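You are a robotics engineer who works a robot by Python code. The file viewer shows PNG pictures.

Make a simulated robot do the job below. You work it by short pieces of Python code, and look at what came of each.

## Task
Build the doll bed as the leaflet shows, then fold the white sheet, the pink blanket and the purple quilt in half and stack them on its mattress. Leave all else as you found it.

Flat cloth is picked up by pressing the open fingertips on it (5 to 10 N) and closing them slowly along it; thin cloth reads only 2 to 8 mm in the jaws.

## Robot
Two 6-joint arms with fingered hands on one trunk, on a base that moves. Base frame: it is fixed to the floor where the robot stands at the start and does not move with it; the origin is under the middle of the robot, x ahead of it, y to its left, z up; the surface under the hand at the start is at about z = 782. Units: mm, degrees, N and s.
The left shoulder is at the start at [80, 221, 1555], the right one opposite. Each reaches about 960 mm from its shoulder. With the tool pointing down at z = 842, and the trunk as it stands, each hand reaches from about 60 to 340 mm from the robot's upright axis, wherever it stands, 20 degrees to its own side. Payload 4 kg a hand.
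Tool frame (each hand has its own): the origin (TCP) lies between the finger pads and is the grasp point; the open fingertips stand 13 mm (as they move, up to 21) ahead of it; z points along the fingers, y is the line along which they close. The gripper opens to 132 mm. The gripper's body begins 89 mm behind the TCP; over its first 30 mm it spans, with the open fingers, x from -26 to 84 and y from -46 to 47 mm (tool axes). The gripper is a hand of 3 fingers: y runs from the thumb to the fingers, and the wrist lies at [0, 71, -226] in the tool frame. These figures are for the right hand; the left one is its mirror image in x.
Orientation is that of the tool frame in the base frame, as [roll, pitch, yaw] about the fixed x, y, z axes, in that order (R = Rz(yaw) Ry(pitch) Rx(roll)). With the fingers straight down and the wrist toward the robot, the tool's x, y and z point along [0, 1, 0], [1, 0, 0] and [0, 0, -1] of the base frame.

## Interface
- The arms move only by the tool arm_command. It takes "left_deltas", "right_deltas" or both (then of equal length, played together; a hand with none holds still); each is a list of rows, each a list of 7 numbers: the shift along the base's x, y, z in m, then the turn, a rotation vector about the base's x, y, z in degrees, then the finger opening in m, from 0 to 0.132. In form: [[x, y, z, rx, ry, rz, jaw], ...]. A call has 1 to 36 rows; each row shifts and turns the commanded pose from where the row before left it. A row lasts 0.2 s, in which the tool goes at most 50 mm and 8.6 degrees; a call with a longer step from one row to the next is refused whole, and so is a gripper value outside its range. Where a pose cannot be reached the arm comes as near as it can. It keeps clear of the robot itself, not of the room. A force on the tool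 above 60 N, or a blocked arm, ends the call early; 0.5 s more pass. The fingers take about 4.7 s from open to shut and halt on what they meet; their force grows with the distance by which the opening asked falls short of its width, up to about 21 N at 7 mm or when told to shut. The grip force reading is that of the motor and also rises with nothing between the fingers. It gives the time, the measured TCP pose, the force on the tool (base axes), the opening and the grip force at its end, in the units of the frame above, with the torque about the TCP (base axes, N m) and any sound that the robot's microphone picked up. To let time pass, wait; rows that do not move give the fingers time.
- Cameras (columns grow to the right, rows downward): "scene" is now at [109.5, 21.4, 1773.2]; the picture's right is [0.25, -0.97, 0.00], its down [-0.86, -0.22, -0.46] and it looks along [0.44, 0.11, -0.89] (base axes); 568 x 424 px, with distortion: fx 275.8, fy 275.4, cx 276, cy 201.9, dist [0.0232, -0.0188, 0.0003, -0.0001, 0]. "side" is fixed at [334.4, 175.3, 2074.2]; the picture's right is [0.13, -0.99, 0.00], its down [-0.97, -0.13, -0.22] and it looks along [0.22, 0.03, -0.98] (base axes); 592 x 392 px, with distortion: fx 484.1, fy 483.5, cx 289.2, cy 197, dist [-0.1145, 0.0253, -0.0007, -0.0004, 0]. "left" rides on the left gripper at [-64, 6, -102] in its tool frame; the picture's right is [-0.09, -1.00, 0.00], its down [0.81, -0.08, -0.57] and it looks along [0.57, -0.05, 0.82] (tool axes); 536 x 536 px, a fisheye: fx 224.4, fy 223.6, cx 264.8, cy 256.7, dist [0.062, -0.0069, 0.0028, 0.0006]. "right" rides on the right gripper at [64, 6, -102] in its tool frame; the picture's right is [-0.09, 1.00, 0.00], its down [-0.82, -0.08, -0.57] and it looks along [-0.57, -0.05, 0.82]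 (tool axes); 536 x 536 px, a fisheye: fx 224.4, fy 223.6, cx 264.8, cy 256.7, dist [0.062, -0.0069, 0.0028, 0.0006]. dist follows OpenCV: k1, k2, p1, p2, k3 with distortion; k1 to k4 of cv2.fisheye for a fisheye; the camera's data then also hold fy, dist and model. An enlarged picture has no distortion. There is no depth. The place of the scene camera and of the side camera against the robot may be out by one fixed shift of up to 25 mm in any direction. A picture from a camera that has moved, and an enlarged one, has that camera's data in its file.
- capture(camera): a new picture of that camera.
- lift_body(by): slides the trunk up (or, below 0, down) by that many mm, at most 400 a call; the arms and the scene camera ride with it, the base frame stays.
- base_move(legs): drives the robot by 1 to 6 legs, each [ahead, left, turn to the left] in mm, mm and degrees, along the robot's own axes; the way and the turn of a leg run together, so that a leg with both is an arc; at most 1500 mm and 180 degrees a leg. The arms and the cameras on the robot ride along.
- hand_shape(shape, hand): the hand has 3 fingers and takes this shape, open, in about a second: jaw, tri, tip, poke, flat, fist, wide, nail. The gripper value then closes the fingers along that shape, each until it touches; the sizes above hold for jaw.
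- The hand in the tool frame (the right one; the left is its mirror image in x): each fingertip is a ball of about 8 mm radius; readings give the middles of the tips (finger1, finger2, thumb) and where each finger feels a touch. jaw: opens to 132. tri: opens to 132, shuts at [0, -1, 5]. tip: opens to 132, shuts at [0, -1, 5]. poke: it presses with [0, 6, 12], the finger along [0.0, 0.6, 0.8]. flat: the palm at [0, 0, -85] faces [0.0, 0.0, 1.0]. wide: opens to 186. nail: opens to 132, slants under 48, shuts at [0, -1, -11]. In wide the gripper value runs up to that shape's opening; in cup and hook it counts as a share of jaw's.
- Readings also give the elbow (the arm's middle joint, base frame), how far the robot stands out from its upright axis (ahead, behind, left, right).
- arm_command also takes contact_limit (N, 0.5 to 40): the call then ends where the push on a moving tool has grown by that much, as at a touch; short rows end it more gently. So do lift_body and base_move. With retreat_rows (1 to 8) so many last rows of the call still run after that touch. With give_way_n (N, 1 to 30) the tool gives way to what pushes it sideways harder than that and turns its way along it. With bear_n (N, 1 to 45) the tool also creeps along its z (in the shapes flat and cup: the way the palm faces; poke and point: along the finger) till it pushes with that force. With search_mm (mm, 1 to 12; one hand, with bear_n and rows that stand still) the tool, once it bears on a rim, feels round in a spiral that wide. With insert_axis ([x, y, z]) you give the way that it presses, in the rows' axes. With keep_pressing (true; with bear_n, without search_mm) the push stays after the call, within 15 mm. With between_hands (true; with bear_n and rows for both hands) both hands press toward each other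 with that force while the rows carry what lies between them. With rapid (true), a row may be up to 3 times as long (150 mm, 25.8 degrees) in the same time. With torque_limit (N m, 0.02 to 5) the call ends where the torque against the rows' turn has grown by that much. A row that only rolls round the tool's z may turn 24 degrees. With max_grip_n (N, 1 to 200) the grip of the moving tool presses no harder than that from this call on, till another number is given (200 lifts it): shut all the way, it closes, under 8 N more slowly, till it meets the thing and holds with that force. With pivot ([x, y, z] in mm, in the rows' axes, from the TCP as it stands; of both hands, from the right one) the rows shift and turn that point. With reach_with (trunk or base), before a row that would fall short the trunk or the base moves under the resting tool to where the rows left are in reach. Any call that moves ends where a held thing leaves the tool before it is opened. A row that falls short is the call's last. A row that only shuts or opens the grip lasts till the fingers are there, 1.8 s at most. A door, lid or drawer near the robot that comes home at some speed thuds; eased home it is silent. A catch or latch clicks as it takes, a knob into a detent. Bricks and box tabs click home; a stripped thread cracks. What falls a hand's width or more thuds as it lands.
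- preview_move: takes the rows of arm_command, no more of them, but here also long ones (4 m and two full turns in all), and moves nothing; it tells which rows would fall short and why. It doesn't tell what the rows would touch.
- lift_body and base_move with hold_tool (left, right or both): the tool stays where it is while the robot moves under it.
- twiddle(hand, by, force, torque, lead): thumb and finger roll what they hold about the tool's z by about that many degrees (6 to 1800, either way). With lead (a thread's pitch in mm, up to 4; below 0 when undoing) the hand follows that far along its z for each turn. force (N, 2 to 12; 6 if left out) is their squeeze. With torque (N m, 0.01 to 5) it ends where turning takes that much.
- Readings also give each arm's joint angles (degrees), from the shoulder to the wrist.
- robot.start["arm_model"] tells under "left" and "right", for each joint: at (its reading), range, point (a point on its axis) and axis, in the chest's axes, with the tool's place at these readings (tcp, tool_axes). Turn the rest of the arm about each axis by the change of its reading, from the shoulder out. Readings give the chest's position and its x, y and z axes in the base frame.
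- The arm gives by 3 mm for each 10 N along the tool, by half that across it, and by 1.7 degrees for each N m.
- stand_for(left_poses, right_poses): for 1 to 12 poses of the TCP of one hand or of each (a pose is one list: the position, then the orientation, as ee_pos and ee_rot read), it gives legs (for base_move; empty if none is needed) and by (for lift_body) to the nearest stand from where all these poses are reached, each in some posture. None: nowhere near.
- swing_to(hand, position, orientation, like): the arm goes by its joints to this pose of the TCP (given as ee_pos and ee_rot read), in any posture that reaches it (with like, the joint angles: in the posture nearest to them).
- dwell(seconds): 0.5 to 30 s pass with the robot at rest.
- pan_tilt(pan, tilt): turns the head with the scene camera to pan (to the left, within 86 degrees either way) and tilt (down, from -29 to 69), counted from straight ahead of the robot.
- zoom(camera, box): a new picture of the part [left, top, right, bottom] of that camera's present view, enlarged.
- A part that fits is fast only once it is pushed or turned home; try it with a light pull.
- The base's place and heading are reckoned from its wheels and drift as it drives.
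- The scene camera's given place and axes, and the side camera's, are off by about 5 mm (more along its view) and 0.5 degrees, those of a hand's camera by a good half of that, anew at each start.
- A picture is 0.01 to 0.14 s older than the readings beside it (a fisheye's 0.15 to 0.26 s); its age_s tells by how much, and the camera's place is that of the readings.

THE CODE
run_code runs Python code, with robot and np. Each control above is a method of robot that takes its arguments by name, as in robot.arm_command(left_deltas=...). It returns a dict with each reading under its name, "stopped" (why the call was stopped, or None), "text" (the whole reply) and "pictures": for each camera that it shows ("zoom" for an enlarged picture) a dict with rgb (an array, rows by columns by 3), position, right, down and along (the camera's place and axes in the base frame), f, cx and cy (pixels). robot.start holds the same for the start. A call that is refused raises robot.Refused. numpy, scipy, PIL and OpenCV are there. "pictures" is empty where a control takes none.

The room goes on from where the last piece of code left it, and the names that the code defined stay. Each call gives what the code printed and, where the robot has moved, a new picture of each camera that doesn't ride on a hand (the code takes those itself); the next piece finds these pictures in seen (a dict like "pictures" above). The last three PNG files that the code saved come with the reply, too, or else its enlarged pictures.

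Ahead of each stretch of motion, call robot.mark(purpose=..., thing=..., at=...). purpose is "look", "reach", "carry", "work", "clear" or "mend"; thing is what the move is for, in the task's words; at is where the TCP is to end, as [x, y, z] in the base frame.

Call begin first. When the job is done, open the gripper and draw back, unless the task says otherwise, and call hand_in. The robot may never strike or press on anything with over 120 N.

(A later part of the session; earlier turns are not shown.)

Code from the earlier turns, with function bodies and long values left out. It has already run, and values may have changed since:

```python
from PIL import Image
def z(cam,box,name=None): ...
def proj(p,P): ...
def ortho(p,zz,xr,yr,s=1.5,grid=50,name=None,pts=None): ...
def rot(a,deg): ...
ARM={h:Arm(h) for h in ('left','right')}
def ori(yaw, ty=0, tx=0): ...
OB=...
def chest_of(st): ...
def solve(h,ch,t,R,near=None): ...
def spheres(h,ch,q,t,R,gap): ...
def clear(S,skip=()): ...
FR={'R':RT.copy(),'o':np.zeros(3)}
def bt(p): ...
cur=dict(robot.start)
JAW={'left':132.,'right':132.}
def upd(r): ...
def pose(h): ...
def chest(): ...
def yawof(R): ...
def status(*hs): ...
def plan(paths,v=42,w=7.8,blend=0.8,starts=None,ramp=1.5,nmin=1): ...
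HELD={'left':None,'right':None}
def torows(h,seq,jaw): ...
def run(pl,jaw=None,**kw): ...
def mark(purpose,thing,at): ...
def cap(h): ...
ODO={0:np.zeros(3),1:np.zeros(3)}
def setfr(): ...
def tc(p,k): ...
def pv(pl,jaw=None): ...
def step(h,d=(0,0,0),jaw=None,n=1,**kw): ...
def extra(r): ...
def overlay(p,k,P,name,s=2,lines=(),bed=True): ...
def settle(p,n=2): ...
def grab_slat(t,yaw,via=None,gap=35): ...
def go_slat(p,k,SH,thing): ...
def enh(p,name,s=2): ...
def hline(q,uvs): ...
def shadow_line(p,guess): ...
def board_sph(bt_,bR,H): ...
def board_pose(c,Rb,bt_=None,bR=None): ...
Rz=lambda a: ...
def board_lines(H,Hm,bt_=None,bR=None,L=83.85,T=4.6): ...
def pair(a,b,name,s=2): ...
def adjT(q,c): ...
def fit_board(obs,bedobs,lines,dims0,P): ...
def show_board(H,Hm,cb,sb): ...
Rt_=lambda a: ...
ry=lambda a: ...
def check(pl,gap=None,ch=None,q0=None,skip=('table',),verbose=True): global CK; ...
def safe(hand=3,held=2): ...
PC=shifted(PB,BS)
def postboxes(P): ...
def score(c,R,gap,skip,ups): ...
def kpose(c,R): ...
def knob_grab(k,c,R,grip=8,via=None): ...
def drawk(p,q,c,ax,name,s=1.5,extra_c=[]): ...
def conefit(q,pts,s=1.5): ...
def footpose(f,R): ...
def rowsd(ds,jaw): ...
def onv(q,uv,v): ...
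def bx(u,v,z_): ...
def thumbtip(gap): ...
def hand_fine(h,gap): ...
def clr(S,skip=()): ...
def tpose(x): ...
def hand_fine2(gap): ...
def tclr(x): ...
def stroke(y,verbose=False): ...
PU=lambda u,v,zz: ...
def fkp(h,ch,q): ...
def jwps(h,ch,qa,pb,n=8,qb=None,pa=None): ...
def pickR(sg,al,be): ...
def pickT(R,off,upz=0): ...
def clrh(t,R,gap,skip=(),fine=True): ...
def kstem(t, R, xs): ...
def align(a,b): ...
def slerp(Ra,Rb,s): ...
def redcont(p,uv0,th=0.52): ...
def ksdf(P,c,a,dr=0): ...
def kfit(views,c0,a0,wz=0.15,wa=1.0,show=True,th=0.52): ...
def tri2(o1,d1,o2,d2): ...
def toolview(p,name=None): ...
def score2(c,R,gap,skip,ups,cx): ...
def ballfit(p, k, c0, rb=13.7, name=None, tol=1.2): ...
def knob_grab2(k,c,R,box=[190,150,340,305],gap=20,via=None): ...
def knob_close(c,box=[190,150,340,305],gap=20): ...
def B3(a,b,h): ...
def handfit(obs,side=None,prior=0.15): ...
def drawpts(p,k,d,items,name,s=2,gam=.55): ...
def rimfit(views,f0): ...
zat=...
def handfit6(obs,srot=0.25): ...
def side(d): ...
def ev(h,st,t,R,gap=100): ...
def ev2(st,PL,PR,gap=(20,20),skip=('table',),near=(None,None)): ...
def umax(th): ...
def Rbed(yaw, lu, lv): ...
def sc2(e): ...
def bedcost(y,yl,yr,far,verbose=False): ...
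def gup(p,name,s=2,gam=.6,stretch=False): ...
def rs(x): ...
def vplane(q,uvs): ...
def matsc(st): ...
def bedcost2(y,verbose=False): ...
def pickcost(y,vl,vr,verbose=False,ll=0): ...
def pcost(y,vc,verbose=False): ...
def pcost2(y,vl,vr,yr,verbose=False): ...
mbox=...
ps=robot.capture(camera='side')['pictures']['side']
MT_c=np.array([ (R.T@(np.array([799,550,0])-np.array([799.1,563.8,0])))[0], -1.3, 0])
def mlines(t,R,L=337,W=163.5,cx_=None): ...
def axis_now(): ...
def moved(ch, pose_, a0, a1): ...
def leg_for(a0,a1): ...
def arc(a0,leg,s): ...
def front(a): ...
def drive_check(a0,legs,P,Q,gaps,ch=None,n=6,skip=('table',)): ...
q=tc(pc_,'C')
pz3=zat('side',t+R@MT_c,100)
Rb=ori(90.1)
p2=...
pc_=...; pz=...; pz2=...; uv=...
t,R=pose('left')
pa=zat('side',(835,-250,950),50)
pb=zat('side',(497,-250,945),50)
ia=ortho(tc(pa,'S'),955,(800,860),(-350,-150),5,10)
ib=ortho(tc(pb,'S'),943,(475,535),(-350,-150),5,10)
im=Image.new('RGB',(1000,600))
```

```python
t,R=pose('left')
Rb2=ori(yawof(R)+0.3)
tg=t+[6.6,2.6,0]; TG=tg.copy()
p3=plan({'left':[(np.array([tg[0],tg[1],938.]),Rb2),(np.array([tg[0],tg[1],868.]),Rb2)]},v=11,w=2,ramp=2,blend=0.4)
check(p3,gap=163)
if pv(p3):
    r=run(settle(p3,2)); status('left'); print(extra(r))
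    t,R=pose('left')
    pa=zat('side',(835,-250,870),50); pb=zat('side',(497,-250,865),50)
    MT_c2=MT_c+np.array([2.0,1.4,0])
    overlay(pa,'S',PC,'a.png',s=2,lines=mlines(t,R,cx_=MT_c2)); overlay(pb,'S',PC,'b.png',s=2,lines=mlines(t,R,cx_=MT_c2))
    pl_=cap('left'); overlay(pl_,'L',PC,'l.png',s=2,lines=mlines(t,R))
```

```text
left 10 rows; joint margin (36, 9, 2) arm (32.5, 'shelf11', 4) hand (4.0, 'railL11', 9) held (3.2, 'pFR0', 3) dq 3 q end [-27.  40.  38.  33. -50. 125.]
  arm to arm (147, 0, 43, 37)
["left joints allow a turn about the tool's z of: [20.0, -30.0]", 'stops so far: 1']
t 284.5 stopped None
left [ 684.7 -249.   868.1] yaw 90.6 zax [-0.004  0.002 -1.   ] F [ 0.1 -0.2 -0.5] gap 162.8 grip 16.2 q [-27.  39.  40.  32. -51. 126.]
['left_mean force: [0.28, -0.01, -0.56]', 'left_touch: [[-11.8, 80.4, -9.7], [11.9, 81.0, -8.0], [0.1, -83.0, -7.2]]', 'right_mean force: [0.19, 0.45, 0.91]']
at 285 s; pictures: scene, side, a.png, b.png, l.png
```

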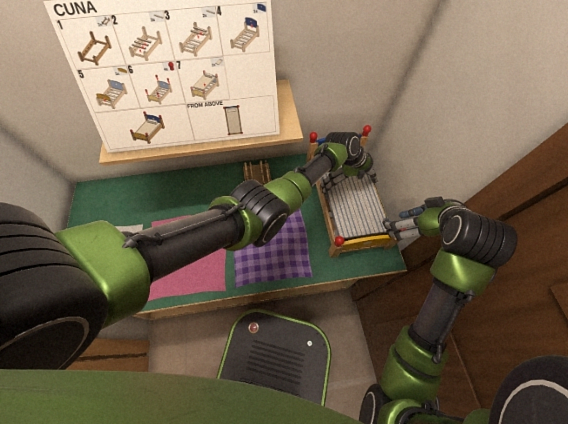

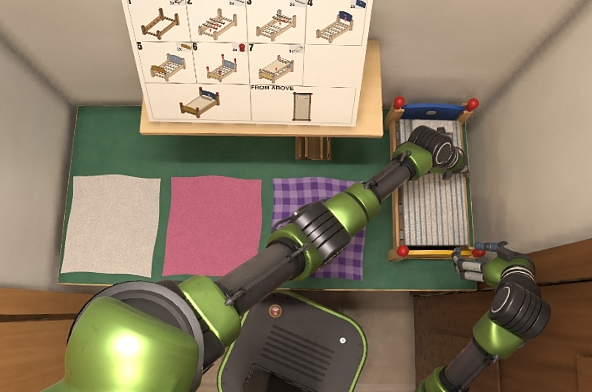

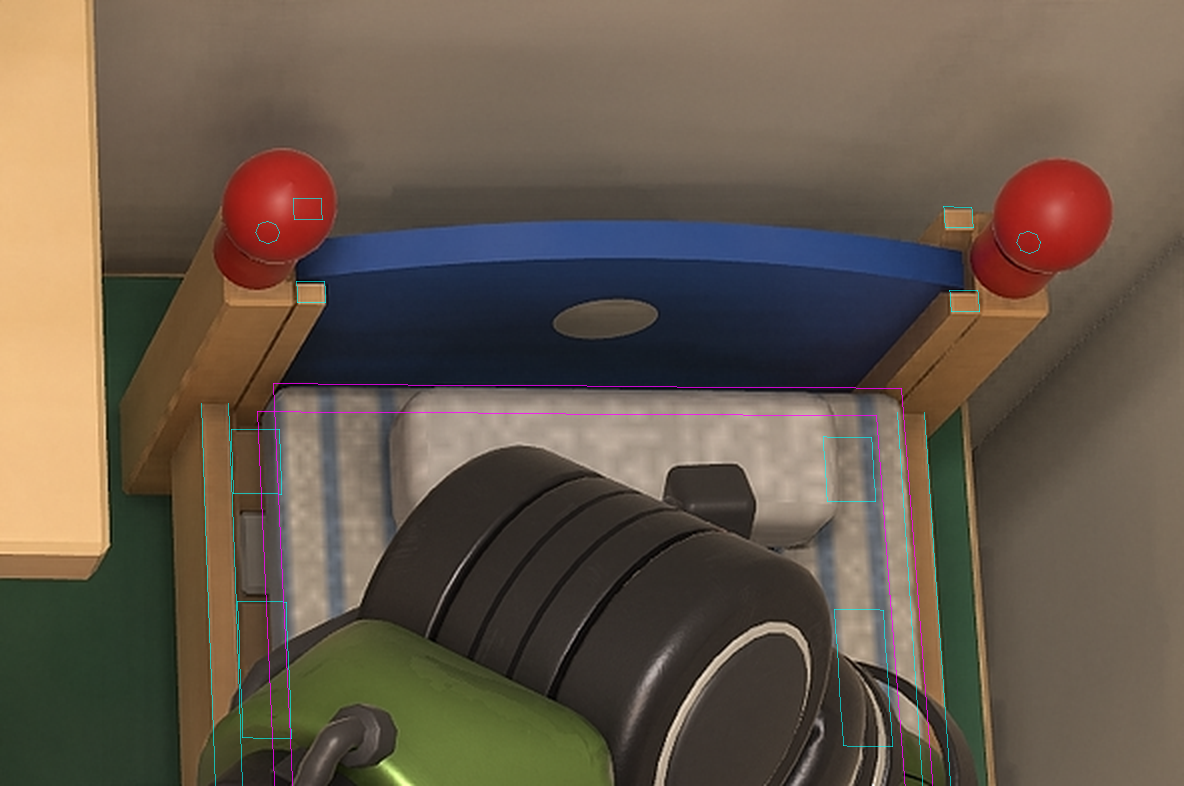

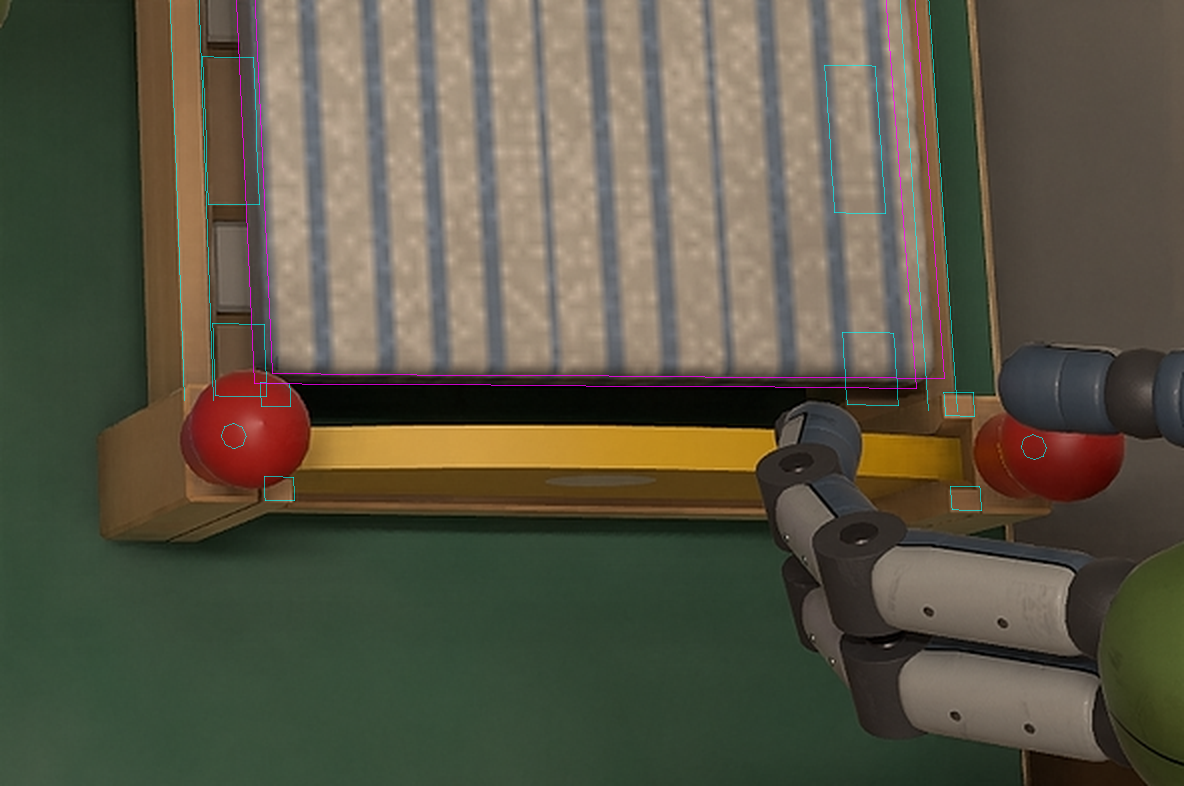

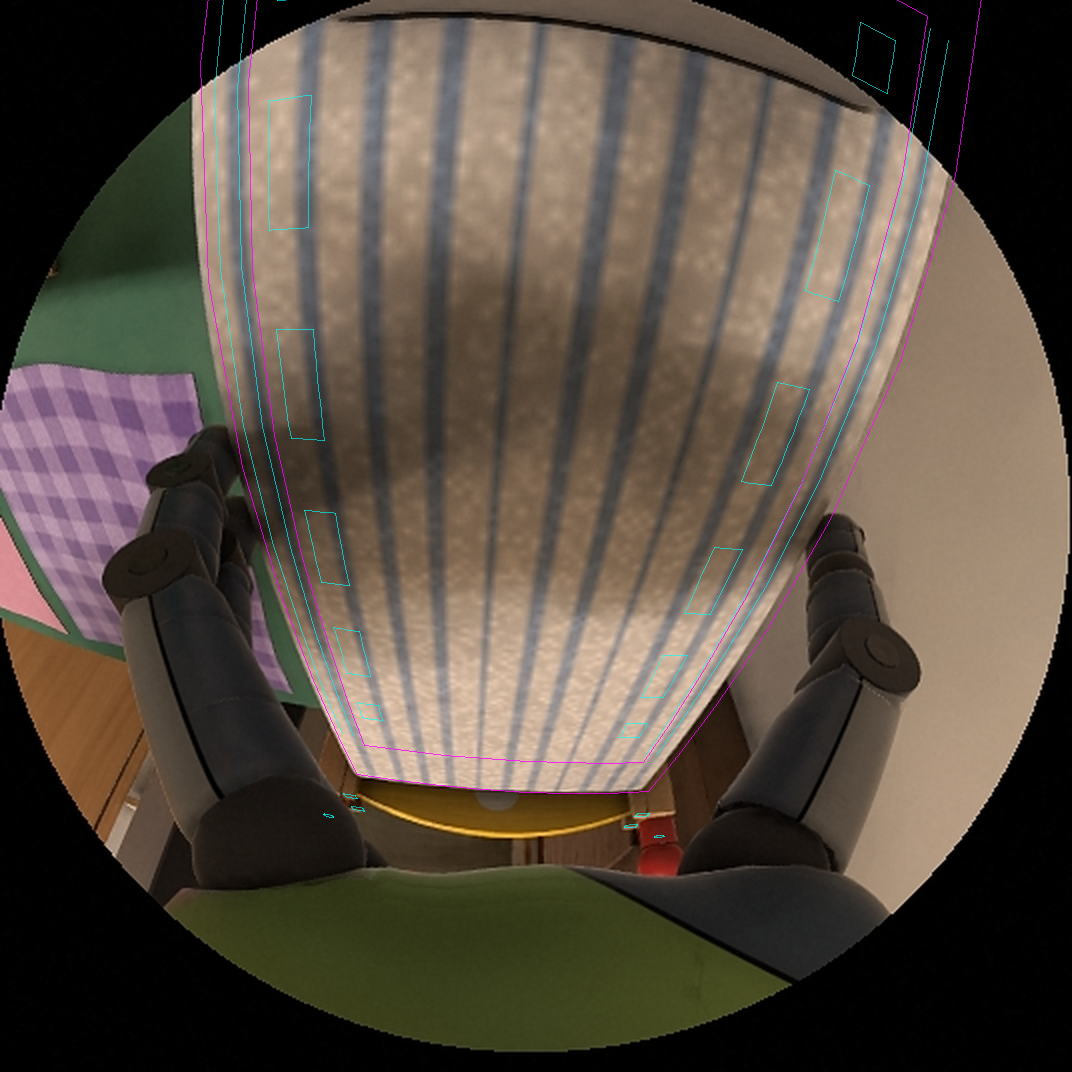

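```python
t,R=pose('left')
r=upd(robot.arm_command(left_deltas=rowsd([(0,0,-3),(0,0,-3),(0,0,-2),(0,0,-1.5),(0,0,-1),(0,0,-1),(0,0,-.8),(0,0,0)],JAW['left']),contact_limit=3))
status('left'); print(extra(r))
mark('clear','mattress',(685,-249,900))
r=step('left',jaw=172,n=4); status('left'); print(extra(r))
t,R=pose('left')
pl_=cap('left'); overlay(pl_,'L',PC,'l.png',s=2)
pz2=zat('side',(669,-249,860),110); overlay(pz2,'S',PC,'s.png',s=2,lines=mbox((669,-248.9,0),rot([0,0,1],90.1),839.3),bed=False)
```

```text
t 286.5 stopped None
left [ 684.8 -249.   855.6] yaw 90.7 zax [-0.004  0.002 -1.   ] F [ 0.5 -0.1 -0.4] gap 162.8 grip 15.6 q [-27.  40.  35.  34. -48. 123.]
['left_touch: [[-11.0, 79.4, -9.5], [12.3, 80.5, -8.0], [0.0, -83.0, -6.4]]']
t 288.0 stopped None
left [ 684.8 -249.2  855.9] yaw 90.7 zax [-0.004  0.002 -1.   ] F [ 0.2 -0.1  0.3] gap 171.1 grip 0.0 q [-27.  40.  35.  34. -48. 123.]
['left_mean force: [0.26, -0.08, 0.14]', 'right_mean force: [0.17, 0.5, 0.92]']
at 288 s; pictures: scene, side, l.png, s.png
```

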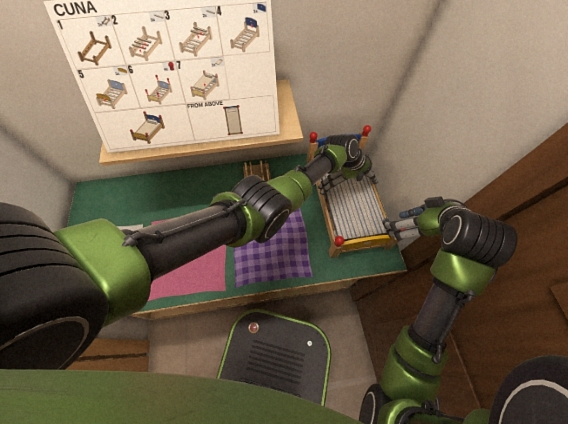

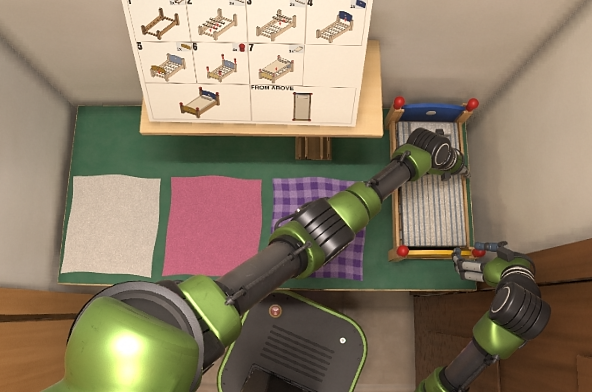

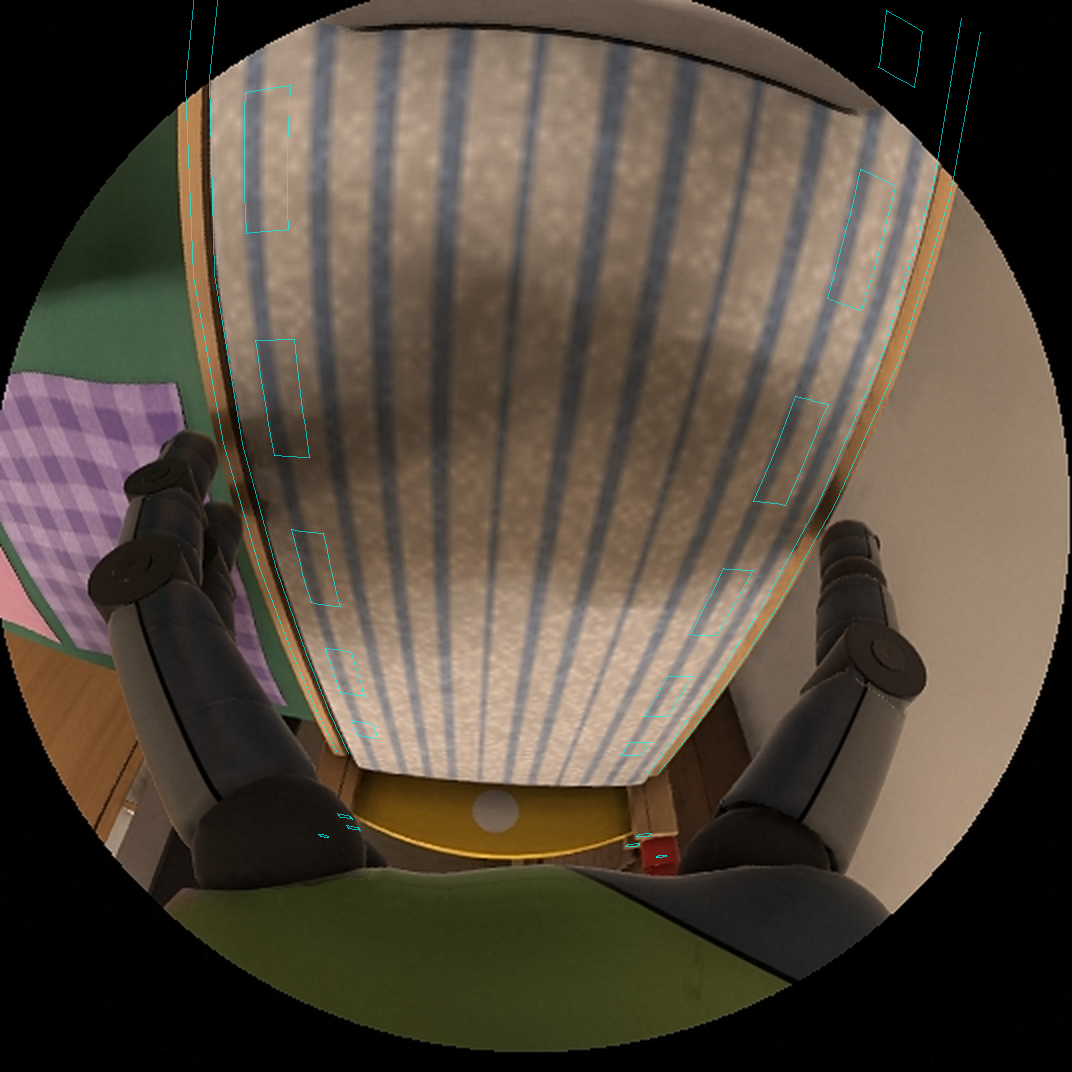

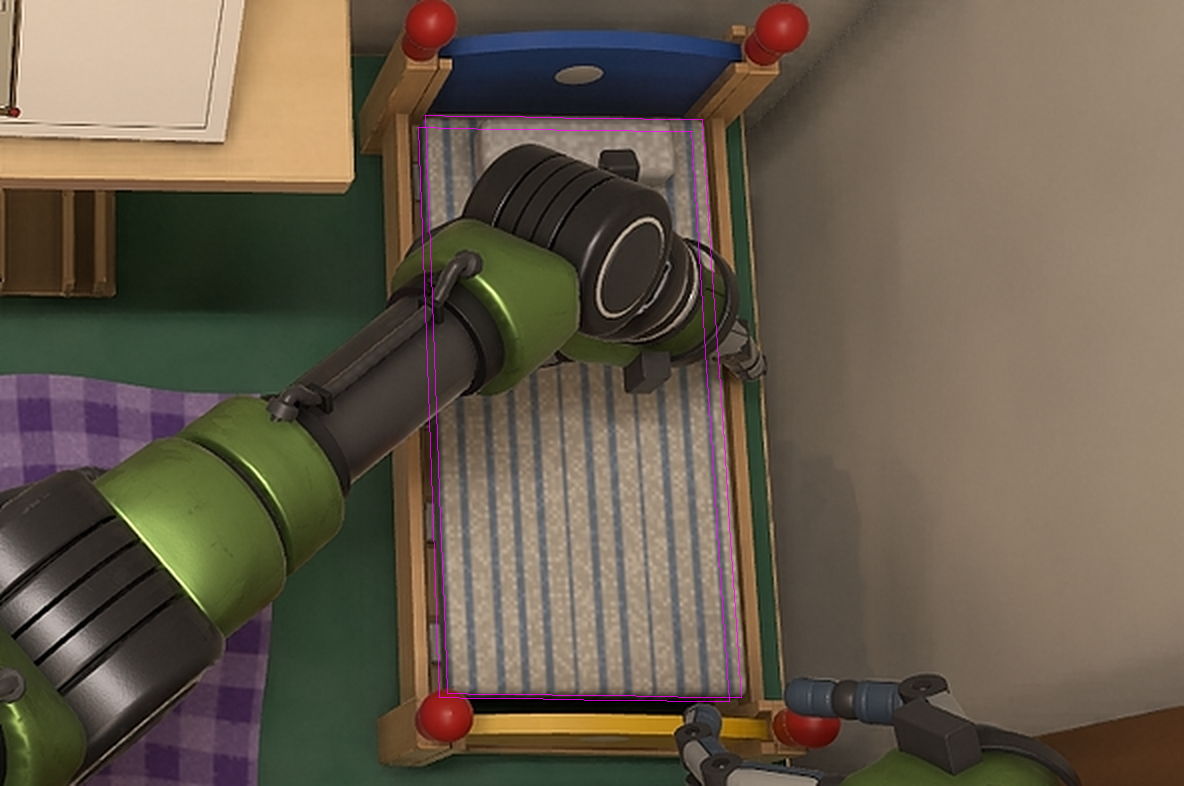

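```python
import time
HELD['left']=None
OB['mattB']=bx((500,838),(-330,-168),(839,858.5)); OB['pillowB']=bx((789,828),(-303,-195),(858,886))
print(ARM['left'].rng, ARM['right'].rng)
def cxa(a): return chest_of((a[0]-6,a[1],a[2],1467 if len(a)<4 else a[3]))
def ev3(a,PL,PR,gap=(20,20),skip=('table',)):
    cx_=cxa(a); out=[]; SS=[]
    for h,(t,R),g in zip(('left','right'),(PL,PR),gap):
        q=solve(h,cx_,t,R)
        if q is None: return None
        m=np.minimum(q-ARM[h].rng[:,0],ARM[h].rng[:,1]-q); ar,H=spheres(h,cx_,q,np.asarray(t,float),R,g); SS.append(np.vstack([ar,H]))
        ca=clear(ar); chd=clear(H,skip); out.append((round(m.min()),int(m.argmin()),round(ca[0]),ca[1],round(chd[0]),chd[1],q.round().astype(int).tolist()))
    a_,b=SS; d=np.linalg.norm(a_[:,None,:3]-b[None,:,:3],axis=2)-a_[:,None,3]-b[None,:,3]
    return out[0],out[1],round(d.min())
print(bt([127.5,118,0]))
A1=np.array([139.6,102.3,-22.9])
V=lambda *a: np.array(a,float)
for nm,vc in (('pink',324),('purple',43)):
    for yl in (90,-90):
        for yr in (90,-90):
            print(nm,'B',yl,yr,ev3(A1,(V(668,vc,797),ori(yl)),(V(442,vc,797),ori(yr)),(55,55)))
    print(nm,'A',ev3(A1,(V(555,vc+102,797),ori(180)),(V(555,vc-102,797),ori(180)),(55,55)))
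for yl,yr in ((90,90),(90,-90),(-90,-90)):
    for lv in (10,20):
        print('high',yl,yr,lv,ev3(A1,(V(750,-317,975),Rbed(yl,0,lv)),(V(535,-317,975),Rbed(yr,0,lv))))
    for lv in (30,45,60):
        print('low',yl,yr,lv,ev3(A1,(V(750,-215,880),Rbed(yl,0,lv)),(V(535,-215,880),Rbed(yr,0,lv))))
```

```text
[[-107.   107. ]
 [ -25.5  124. ]
 [   2.   147. ]
 [-164.   164. ]
 [-115.   115. ]
 [-172.   172. ]] [[-107.   107. ]
 [ -25.5  124. ]
 [   2.   147. ]
 [-164.   164. ]
 [-115.   115. ]
 [-172.   172. ]]
[139.51217789 102.26629522   0.        ]
pink B 90 90 None
pink B 90 -90 ((18, 4, 50, 'shelf13', 91, 'shelf8', [41, 3, 82, 38, -97, 72]), (34, 0, 188, 'table13', 243, 'shelf8', [-73, 22, 55, 33, -49, 125]), -33)
pink B -90 90 None
pink B -90 -90 ((25, 1, 50, 'shelf12', 91, 'shelf8', [20, 0, 85, -40, -88, -84]), (34, 0, 188, 'table13', 243, 'shelf8', [-73, 22, 55, 33, -49, 125]), -80)
pink A ((6, 1, 177, 'shelf13', 186, 'shelf9', [62, -20, 103, 30, -54, 129]), (40, 0, 176, 'shelf13', 176, 'rack26', [-67, 23, 54, -35, -52, -119]), 51)
purple B 90 90 ((30, 1, 52, 'shelf13', 55, 'rackB20', [0, 5, 79, 39, -71, 104]), (7, 4, 188, 'table12', 126, 'pNL27', [-61, 5, 79, -32, -108, -56]), -4)
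purple B 90 -90 ((30, 1, 52, 'shelf13', 55, 'rackB20', [0, 5, 79, 39, -71, 104]), (20, 1, 89, 'kNL13', 114, 'kNL8', [-41, -6, 91, 39, -74, 101]), 90)
purple B -90 90 ((10, 4, 50, 'shelf12', 58, 'rackY14', [-16, 18, 62, -31, -105, -52]), (7, 4, 188, 'table12', 126, 'pNL27', [-61, 5, 79, -32, -108, -56]), -42)
purple B -90 -90 ((10, 4, 50, 'shelf12', 58, 'rackY14', [-16, 18, 62, -31, -105, -52]), (20, 1, 89, 'kNL13', 114, 'kNL8', [-41, -6, 91, 39, -74, 101]), 51)
purple A ((3, 1, 178, 'shelf12', 138, 'rackB26', [-11, -22, 104, -28, -51, -134]), (8, 5, 73, 'kNL13', 35, 'kNL6', [-35, -1, 86, -10, -46, -164]), 94)
high 90 90 10 ((17, 2, 55, 'leaf9', 62, 'rwall27', [-24, 58, 19, 47, -46, 113]), (19, 4, 147, 'rdoor13', 46, 'kNR11', [-13, 7, 103, -49, -96, -112]), 70)
high 90 90 20 ((33, 2, 11, 'shelf10', 72, 'rwall27', [-22, 48, 35, 56, -48, 109]), (21, 4, 139, 'shelf12', 44, 'kNR11', [-17, 6, 101, -60, -94, -108]), 64)
low 90 90 30 ((39, 2, 16, 'shelf10', 1, 'mattB11', [-12, 33, 41, 77, -53, 84]), (14, 4, 94, 'kNL11', 1, 'mattB11', [-36, 7, 79, -69, -101, -82]), 47)
low 90 90 45 ((24, 2, 42, 'shelf9', -2, 'mattB11', [-9, 36, 26, 101, -60, 60]), (9, 4, 91, 'kNL11', -2, 'mattB11', [-40, 11, 66, -81, -106, -75]), 50)
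low 90 90 60 None
high 90 -90 10 ((17, 2, 55, 'leaf9', 62, 'rwall27', [-24, 58, 19, 47, -46, 113]), (-8, 4, 25, 'rwall13', 42, 'kNR17', [5, 15, 97, 32, -123, 78]), 80)
high 90 -90 20 ((33, 2, 11, 'shelf10', 72, 'rwall27', [-22, 48, 35, 56, -48, 109]), (-5, 4, 56, 'rdoor13', 45, 'kNR17', [0, 12, 101, 21, -120, 77]), 80)
low 90 -90 30 ((39, 2, 16, 'shelf10', 1, 'mattB11', [-12, 33, 41, 77, -53, 84]), (16, 4, 124, 'kNL11', 1, 'mattB23', [-19, 5, 94, 10, -99, 87]), 80)
low 90 -90 45 ((24, 2, 42, 'shelf9', -2, 'mattB11', [-9, 36, 26, 101, -60, 60]), (20, 4, 109, 'kNL11', -2, 'mattB23', [-27, 5, 90, -5, -95, 93]), 80)
low 90 -90 60 None
high -90 -90 10 None
high -90 -90 20 None
low -90 -90 30 None
low -90 -90 45 ((37, 2, -26, 'shelf11', -2, 'mattB23', [-17, 39, 39, 4, -74, -51]), (20, 4, 109, 'kNL11', -2, 'mattB23', [-27, 5, 90, -5, -95, 93]), 43)
low -90 -90 60 ((40, 2, 6, 'shelf10', -8, 'mattB26', [-13, 34, 42, 18, -65, -60]), (22, 4, 97, 'kNL11', -8, 'mattB26', [-34, 6, 83, -20, -93, 101]), 43)
at 288 s; pictures: none, as the robot has not moved
```

```python
def score(e):
    if e is None: return -99
    return min(e[0][0],e[1][0],e[0][2]/2,e[1][2]/2,e[2]/2)
res=[]
for v_ in (260,300,340,370,400,420):
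    for th in (-20,-10,0,10,20,30):
        for du in (0,-40,-80):
            a=(umax(th)-4+du,v_,th)
            eb=ev3(a,(V(666,605,797),ori(90)),(V(444,605,797),ori(-90)),(55,55))
            res.append((score(eb),np.round(a).tolist(),eb))
res.sort(key=lambda x:-x[0])
for x in res[:8]: print(x)
def pvlong(wps,jaw=55):
    rows={h+'_deltas':torows(h,wps[h],jaw) for h in wps}; return robot.preview_move(**rows)['text']
# pink A
print(pvlong({'left':[(V(685,-249,960),ori(90)),(V(620,-200,980),ori(90)),(V(620,200,960),ori(130)),(V(555,426,850),ori(180)),(V(555,426,797),ori(180))],
 'right':[pose('right'),pose('right'),(V(520,-60,1000),ori(160)),(V(555,222,850),ori(180)),(V(555,222,797),ori(180))]}))
```

```text
(17.5, [84.0, 300.0, 10.0], ((21, 2, 38, 'lwall12', 75, 'lwall8', [5, 41, 23, 39, -79, 62]), (35, 5, 174, 'ldoor12', 96, 'lwall27', [-51, 22, 55, 27, -44, 137]), 35))
(17.5, [84.0, 370.0, 10.0], ((33, 2, 37, 'lwall12', 75, 'lwall8', [-2, 34, 35, 40, -79, 71]), (37, 1, 174, 'ldoor12', 96, 'lwall27', [-46, 11, 71, 27, -51, 135]), 35))
(15.5, [84.0, 340.0, 10.0], ((29, 2, 37, 'lwall12', 75, 'lwall8', [1, 36, 31, 40, -80, 67]), (36, 5, 174, 'ldoor12', 96, 'lwall27', [-48, 16, 65, 27, -48, 136]), 31))
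(15.5, [108.0, 370.0, 20.0], ((17, 2, 31, 'ldoor4', 75, 'lwall8', [-13, 43, 19, 42, -73, 66]), (28, 1, 174, 'ldoor12', 96, 'lwall27', [-41, 3, 82, 24, -50, 142]), 60))
(13.5, [148.0, 370.0, 20.0], ((32, 4, 37, 'lwall12', 75, 'lwall8', [-12, 28, 46, 40, -83, 74]), (24, 5, 175, 'ldoor12', 96, 'lwall27', [-47, 0, 85, 20, -49, 148]), 27))
(12.0, [124.0, 400.0, 10.0], ((32, 4, 24, 'ldoor4', 75, 'lwall8', [-5, 23, 54, 40, -83, 78]), (29, 1, 174, 'ldoor12', 96, 'lwall27', [-49, 3, 81, 25, -51, 139]), 28))
(11.5, [164.0, 400.0, 10.0], ((29, 4, 27, 'ldoor4', 75, 'lwall8', [-5, 15, 65, 40, -86, 80]), (26, 1, 175, 'ldoor12', 96, 'lwall27', [-54, 0, 84, 22, -50, 145]), 23))
(11.0, [145.0, 420.0, 0.0], ((28, 4, 22, 'ldoor4', 75, 'lwall8', [5, 12, 70, 40, -87, 81]), (30, 1, 174, 'ldoor12', 96, 'lwall27', [-56, 4, 80, 27, -52, 136]), 23))
left hand would fall short: row 4, 5 (row 4: the arm would meet the robot's body; short by 91.0 mm and 17.0 degrees; another posture of the arm reaches the last pose; with reach_with the robot looks for a place from which the rows are in reach)
left fingertips at the last pose, as now bent (base frame): [[407.0, 490.0, 805.0], [411.0, 467.0, 804.0], [596.0, 500.0, 806.0]]
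right fingertips at the last pose, as now bent (base frame): [[503.0, 273.0, 792.0], [500.0, 297.0, 792.0], [552.0, 291.0, 793.0]]
at 288 s; pictures: scene, side
```

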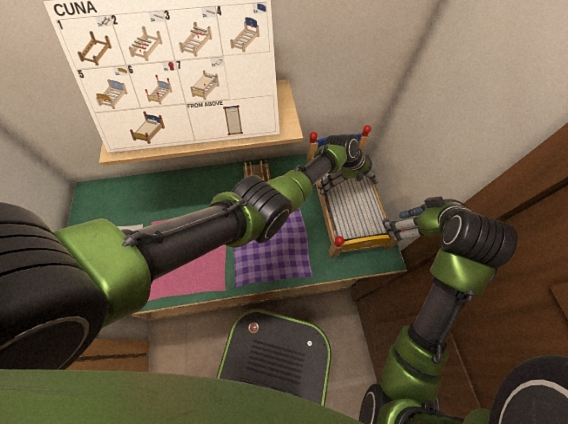

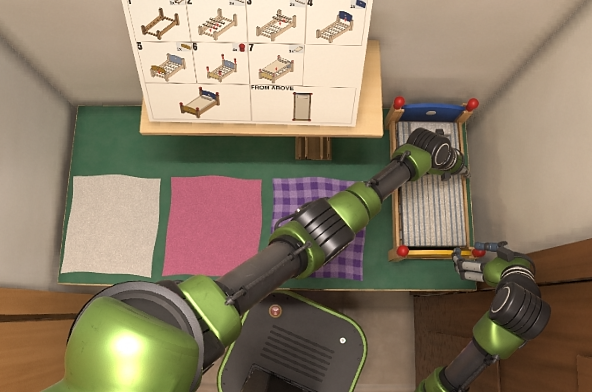

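```python
def axis_t():
    x=cur['robot x, y, heading']; p=bt([x[0],x[1],0]); return np.array([p[0],p[1],x[2]-np.degrees(np.arctan2(FR['R'][1,0],FR['R'][0,0]))])
def rel(a,P,a_now=None):
    a_now=axis_t() if a_now is None else a_now
    return moved(chest(),P,a,a_now)[1]
def pvrel(a,seqL,seqR,jaw=55):
    an=axis_t()
    # neutral way-points first
    NL=(V(520,230,1000),ori(120)); NR=(V(400,-200,1000),ori(-150))
    L=[rel((0,0,0),NL,an)]+[rel(a,p,an) for p in seqL]; R_=[rel((0,0,0),NR,an)]+[rel(a,p,an) for p in seqR]
    t=pvlong({'left':L,'right':R_},jaw); return [l for l in t.split('\n') if 'fingertips' not in l]
print(axis_t())
def up_(P,d): return (P[0]+V(*d),P[1])
for a in [(108,370,20),(148,370,20),(128,370,20),(120,380,15),(84,370,10),(130,380,25)]:
    PL=(V(666,605,797),ori(90)); PR=(V(444,605,797),ori(-90))
    print(a,ev3(a,PL,PR,(55,55)),'\n    ',ev3(a,up_(PL,(-20,0,150)),up_(PR,(-20,0,150))))
    print('    ',pvrel(a,[up_(PL,(0,0,100)),PL,up_(PL,(-20,0,150))],[up_(PR,(0,0,100)),PR,up_(PR,(-20,0,150))]))
a=axis_t(); PL=(V(666,43,797),ori(90)); PR=(V(444,43,797),ori(-90))
print('purple',pvrel(a,[up_(PL,(-40,0,100)),PL,up_(PL,(-50,0,150))],[up_(PR,(0,0,100)),PR,up_(PR,(-50,0,150))]))
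print(ev3(a,up_(PL,(-50,0,150)),up_(PR,(-50,0,150))))
```

```text
[140.70404349 107.1590916  -22.84761426]
(108, 370, 20) ((16, 2, 31, 'ldoor4', 75, 'lwall8', [-13, 43, 18, 42, -73, 66]), (28, 1, 174, 'ldoor12', 96, 'lwall27', [-41, 3, 81, 24, -50, 142]), 60) 
     ((12, 4, 36, 'lwall12', 75, 'lwall8', [-13, 27, 73, 41, -103, 91]), (18, 5, 172, 'ldoor12', 98, 'ldoor27', [-44, 2, 108, 17, -73, 154]), -30)
     ['right hand would fall short: row 1, 2, 3, 4 (row 1: joint 6 at its end (1 is at the shoulder); short by 41.0 mm and 39.0 degrees; the last pose is in reach with the trunk moved by 100.0 mm; with reach_with the robot looks for a place from which the rows are in reach)']
(148, 370, 20) ((32, 4, 37, 'lwall12', 75, 'lwall8', [-12, 28, 46, 40, -83, 74]), (24, 5, 175, 'ldoor12', 96, 'lwall27', [-47, 0, 85, 20, -49, 148]), 27) 
     ((9, 4, 36, 'lwall12', 75, 'lwall8', [-12, 20, 83, 41, -106, 93]), (12, 5, 173, 'ldoor12', 98, 'ldoor27', [-49, -1, 111, 14, -72, 160]), -39)
     ['right hand would fall short: row 1, 2, 3, 4 (row 1: joint 6 at its end (1 is at the shoulder); short by 41.0 mm and 39.0 degrees; the last pose is in reach with the trunk moved by 100.0 mm; with reach_with the robot looks for a place from which the rows are in reach)']
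(128, 370, 20) ((35, 2, 36, 'ldoor4', 75, 'lwall8', [-13, 33, 37, 40, -79, 71]), (27, 1, 175, 'ldoor12', 96, 'lwall27', [-44, 1, 83, 22, -50, 145]), 36) 
     ((11, 4, 36, 'lwall12', 75, 'lwall8', [-12, 23, 79, 41, -104, 92]), (15, 5, 173, 'ldoor12', 98, 'ldoor27', [-47, 0, 109, 15, -73, 157]), -35)
     ['right hand would fall short: row 1, 2, 3, 4 (row 1: joint 6 at its end (1 is at the shoulder); short by 41.0 mm and 39.0 degrees; the last pose is in reach with the trunk moved by 100.0 mm; with reach_with the robot looks for a place from which the rows are in reach)']
(120, 380, 15) ((34, 4, 32, 'ldoor4', 75, 'lwall8', [-8, 29, 44, 40, -81, 74]), (29, 1, 174, 'ldoor12', 96, 'lwall27', [-46, 4, 81, 24, -50, 141]), 31) 
     ((11, 4, 36, 'lwall12', 75, 'lwall8', [-8, 21, 82, 41, -104, 93]), (18, 5, 172, 'ldoor12', 98, 'ldoor27', [-48, 2, 107, 17, -73, 154]), -34)
     ['right hand would fall short: row 1, 2, 3, 4 (row 1: joint 6 at its end (1 is at the shoulder); short by 41.0 mm and 39.0 degrees; the last pose is in reach with the trunk moved by 100.0 mm; with reach_with the robot looks for a place from which the rows are in reach)']
(84, 370, 10) ((32, 2, 37, 'lwall12', 75, 'lwall8', [-2, 35, 34, 40, -79, 71]), (37, 1, 174, 'ldoor12', 96, 'lwall27', [-46, 11, 71, 27, -51, 135]), 35) 
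     ((11, 4, 36, 'lwall12', 75, 'lwall8', [-2, 24, 78, 41, -104, 91]), (23, 5, 172, 'ldoor12', 98, 'ldoor27', [-48, 9, 99, 21, -74, 149]), -36)
     ['right hand would fall short: row 1, 2, 3, 4 (row 1: joint 6 at its end (1 is at the shoulder); short by 41.0 mm and 39.0 degrees; the last pose is in reach with the trunk moved by 100.0 mm; with reach_with the robot looks for a place from which the rows are in reach)']
(130, 380, 25) ((21, 2, 27, 'ldoor4', 75, 'lwall8', [-19, 41, 23, 42, -74, 68]), (22, 1, 175, 'ldoor12', 96, 'lwall27', [-40, -3, 88, 21, -50, 146]), 57) 
     ((13, 4, 34, 'ldoor4', 75, 'lwall8', [-19, 26, 74, 41, -102, 92]), (14, 5, 173, 'ldoor12', 98, 'ldoor27', [-43, -4, 114, 15, -73, 158]), -28)
     ['right hand would fall short: row 1, 2, 3, 4 (row 1: joint 6 at its end (1 is at the shoulder); short by 41.0 mm and 39.0 degrees; the last pose is in reach with the trunk moved by 100.0 mm; with reach_with the robot looks for a place from which the rows are in reach)']
purple ['right hand would fall short: row 1, 2, 3, 4 (row 1: joint 6 at its end (1 is at the shoulder); short by 41.0 mm and 39.0 degrees; another posture of the arm reaches the last pose; with reach_with the robot looks for a place from which the rows are in reach)']
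((24, 1, 31, 'shelf12', 39, 'shelf9', [-4, -2, 112, 35, -89, 123]), (13, 1, 172, 'rdoor5', 152, 'kNL15', [-43, -13, 123, 37, -93, 118]), 75)
at 288 s; pictures: scene, side
```

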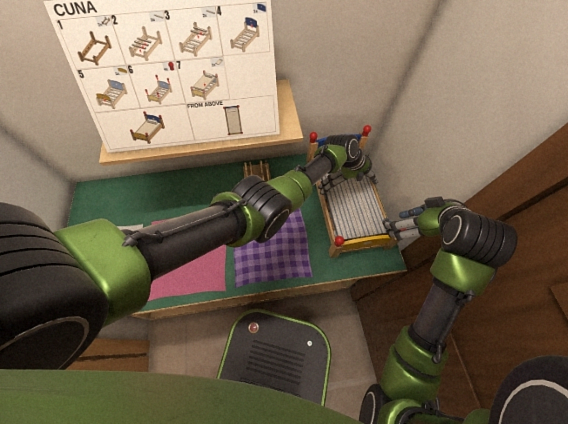

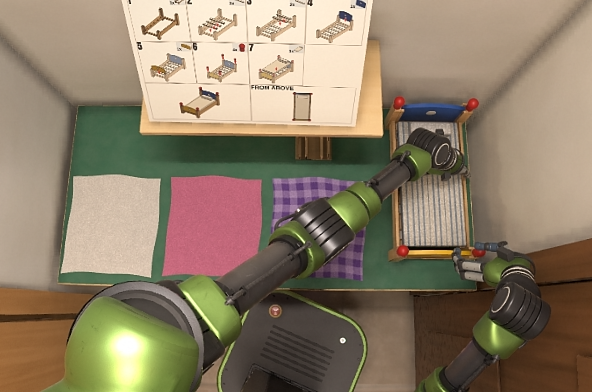

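```python
from scipy.optimize import minimize
def pairp(s,hd=111):
    cu,cv,z_,phi,luL,lvL,luR,lvR=s; Rp=rot([0,0,1],phi); c=V(cu,cv,z_); d=Rp[:,0]*hd
    RL=Rp@Rbed(90,luL,lvL); RR=Rp@Rbed(-90,luR,lvR)
    return (c+d-8*RL[:,2],RL),(c-d-8*RR[:,2],RR)
SK=('table','mattB','railL','railR','ledgeL','ledgeR','sl0','sl1','sl2','sl3','sl4')
def marg(a,s,hd=111,gap=(10,10)):
    e=ev3(a,*pairp(s,hd),gap,SK)
    if e is None: return -60,None
    return min(e[0][0],e[1][0],e[0][2]/2.2,e[1][2]/2.2,e[0][4]/1.3,e[1][4]/1.3,e[2]/3),e
def best(a,s0,free,pref=None,n=500,sig=None,wp=0.1,cap_=18,seed=0):
    rs=np.random.RandomState(seed); s0=np.array(s0,float); pref=s0 if pref is None else np.array(pref,float)
    sc_=np.array([4,4,4,1,.5,2,.5,2.])
    f=lambda s: min(marg(a,s)[0],cap_)-wp*np.sqrt((((s-pref)/sc_)**2).sum())
    s=s0.copy(); fs=f(s); m=np.zeros(8); m[list(free)]=1
    for i in range(n):
        c=s+m*rs.randn(8)*np.array([20,20,15,8,6,10,6,10])*(1-i/n*.9)*(rs.rand(8)<.5); fc=f(c)
        if fc>fs: s,fs=c,fc
    return s.round(0),marg(a,s)
AB=np.array([140.7,107.2,-22.85])
t0=time.time()
for nm,s0,fr in [('K0',(500,60,960,0,0,0,0,0),(0,3,4,5,6,7)),
                 ('K1',(500,-110,1045,0,0,0,0,25),(0,3,4,5,6,7)),
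                 ('K2',(530,-250,1045,0,0,10,0,35),(0,3,4,5,6,7)),
                 ('K3',(640,-320,985,0,0,20,0,35),(4,5,6,7)),
                 ('K4',(640,-322,952,0,0,25,0,35),(4,5,6,7)),
                 ('K5',(640,-262,915,0,0,35,0,40),(4,5,6,7)),
                 ('K6',(640,-218,872,0,0,45,0,45),(4,6))]:
    print(nm,*best(AB,s0,fr,n=250))
print(time.time()-t0)
```

```text
K0 [515.  60. 960.   1.   2.  -0.  -1.   3.] (18, ((23, 4, 41, 'shelf12', 28, 'shelf6', [-2, -2, 116, 35, -92, 123]), (18, 1, 184, 'rdoor5', 174, 'kNL14', [-47, -8, 122, 34, -97, 124]), 57))
K1 [ 505. -110. 1045.  -39.   10.   15.    3.   11.] (10, ((21, 4, 25, 'leaf12', 62, 'leaf8', [-21, 19, 99, 54, -94, 109]), (10, 2, 187, 'rdoor5', 146, 'kNL11', [-38, -6, 137, 16, -105, 151]), 30))
K2 [ 5.910e+02 -2.500e+02  1.045e+03  9.000e+00 -1.000e+00  8.000e+00
  8.000e+00  7.500e+01] (14, ((25, 5, 38, 'leaf11', 85, 'leaf8', [-23, 33, 80, 27, -72, 147]), (14, 4, 180, 'rdoor5', 81, 'kNL27', [-34, -11, 121, -36, -101, 75]), 53))
K3 [ 640. -320.  985.    0.    0.   14.    8.   64.] (18, ((30, 2, 44, 'shelf9', 67, 'rwall27', [-23, 52, 32, 47, -50, 116]), (18, 4, 156, 'kNL11', 50, 'kNR23', [-21, -1, 107, -24, -97, 77]), 61))
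K4 [ 640. -322.  952.    0.    4.   12.    8.   54.] (18, ((20, 2, 42, 'shelf10', 63, 'rwall27', [-25, 55, 22, 48, -42, 110]), (18, 4, 154, 'kNL11', 30, 'kNR17', [-16, 0, 105, -13, -97, 75]), 73))
K5 [ 640. -262.  915.    0.    5.   49.    7.   41.] (17, ((36, 2, 39, 'shelf10', 24, 'kFL6', [-13, 32, 38, 105, -52, 62]), (17, 4, 146, 'kNL11', 23, 'kNL28', [-18, 0, 104, 0, -98, 80]), 89))
K6 [ 640. -218.  872.    0.    7.   45.   -3.   45.] (14.615384615384615, ((37, 2, 67, 'shelf10', 19, 'pillowB17', [-11, 28, 39, 102, -52, 59]), (18, 4, 108, 'kNL11', 19, 'kNL2', [-26, 6, 89, -5, -97, 95]), 63))
4.572092533111572
at 288 s; pictures: none, as the robot has not moved
```

```python
def cloth_sph(s,hang=93):
    cu,cv,z_,phi=s[:4]; d=rot([0,0,1],phi)[:,0]; c=V(cu,cv,z_); S=[]
    for x in np.linspace(-124,124,11):
        for zz in (hang-14,hang-45): S.append([*(c+d*x-V(0,0,zz)),14])
    return np.array(S)
def margc(a,s,hd=111):
    m,e=marg(a,s,hd); cc=clear(cloth_sph(s),('mattB','pillowB','table'))
    return min(m,cc[0]*1.2),e,cc
def pathm(a,keys,n=4):
    out=[]
    for A_,B_ in zip(keys[:-1],keys[1:]):
        for f in np.linspace(0,1,n+1)[1:]: out.append(margc(a,A_+(B_-A_)*f)[0])
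    return np.array(out)
WT=np.array([1/42,1/42,1/42,1/7,1/7,1/7,1/7,1/7.])
def optpath(a,keys,free,n=1500,cap_=14,wl=.25,seed=0,nn=3):
    rs=np.random.RandomState(seed); K=np.array(keys,float); free=np.array(free,float)
    seg=lambda K,i:np.array([margc(a,K[i]+(K[i+1]-K[i])*f)[0] for f in np.linspace(0,1,nn+1)[(0 if i==0 else 1):]])
    def cost(K,M):
        m=np.concatenate(M); return np.sqrt((np.maximum(cap_-m,0)**2).sum())+wl*np.sqrt(((np.diff(K,axis=0)*WT)**2).sum(1)).sum()+.03*np.abs(K[:,[4,6]]).sum()
    M=[seg(K,i) for i in range(len(K)-1)]; c=cost(K,M); idx=[i for i in range(len(K)) if free[i].any()]
    for it in range(n):
        i=idx[rs.randint(len(idx))]; K2=K.copy(); K2[i]+=free[i]*rs.randn(8)*np.array([20,20,15,8,6,10,6,10])*(1-it/n*.85)*(rs.rand(8)<.45)
        M2=list(M)
        for j in (i-1,i):
            if 0<=j<len(K)-1: M2[j]=seg(K2,j)
        c2=cost(K2,M2)
        if c2<c: K,M,c=K2,M2,c2
    return K.round(0),np.concatenate(M).round(0),round(c,1)
np.set_printoptions(suppress=True,linewidth=160)
t0=time.time()
F1=[1]*8; F0=[0]*8
for seed,keys in enumerate([[(505,43,935,0,0,0,0,0),(505,-20,1000,0,0,0,0,10),(520,-130,1040,0,0,10,0,40),(590,-250,1030,0,0,10,8,70),(640,-320,970,0,2,14,8,58)],
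                            [(505,43,935,0,0,0,0,0),(520,-20,980,-15,0,0,0,0),(550,-130,1000,-30,0,10,0,20),(620,-240,990,-10,0,10,8,50),(640,-320,970,0,2,14,8,58)],
                            [(505,43,935,0,0,0,0,0),(505,-20,1000,10,0,0,0,20),(520,-140,1040,30,0,10,0,60),(590,-250,1030,20,0,10,8,70),(640,-320,970,0,2,14,8,58)]]):
    K,M,c=optpath(AB,keys,[F0,F1,F1,F1,[0,0,0,0,1,1,1,1]],n=900,seed=seed); print(K,M,c,time.time()-t0)
```

```text
[[ 505.   43.  935.    0.    0.    0.    0.    0.]
 [ 505.   52.  873.    2.    1.    2.   -2.   14.]
 [ 523. -139. 1033.    1.   19.   11.   18.   42.]
 [ 643. -294.  990.    3.    0.   10.   15.   62.]
 [ 640. -320.  970.    0.    0.   12.    4.   62.]] [12. 13. 15. 17. 13. 10.  7. 10. 15. 17. 18. 15.  9.] 17.3 15.38045048713684
[[ 505.   43.  935.    0.    0.    0.    0.    0.]
 [ 481.   15.  983.  -12.    5.    5.   -3.    8.]
 [ 556.  -87. 1040.  -33.   24.    2.    2.   -9.]
 [ 663. -311.  992.  -10.   12.    7.   29.   35.]
 [ 640. -320.  970.    0.    1.   15.    7.   48.]] [12. 13. 14. 15. 13. 13. 12. 14. 14. 16. 17. 14.  9.] 14.7 30.489017724990845
[[ 505.   43.  935.    0.    0.    0.    0.    0.]
 [ 527.  -82.  982.   -8.    0.   -9.   24.   42.]
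 [ 598. -175. 1056.   26.    5.  -20.    9.   67.]
 [ 647. -257. 1006.   12.    0.   -4.    7.   66.]
 [ 640. -320.  970.    0.    1.   10.   -0.   68.]] [12. 11. 11.  9. 10.  9. 11. 14. 16. 16. 14. 14.  9.] 18.3 45.98462462425232
at 288 s; pictures: none, as the robot has not moved
```

```python
pw=zat('side',(555,605,785),75); pp=zat('side',(555,324,785),75)
iw=ortho(tc(pw,'S'),785.5,(385,725),(450,770),2.5,20,'w.png'); ip=ortho(tc(pp,'S'),785.5,(385,725),(165,485),2.5,20,'p.png')
ortho(tc(ps,'S'),785.5,(385,725),(-120,200),2.5,20,'q.png')
```

```text
at 288 s; pictures: w.png, p.png, q.png
```

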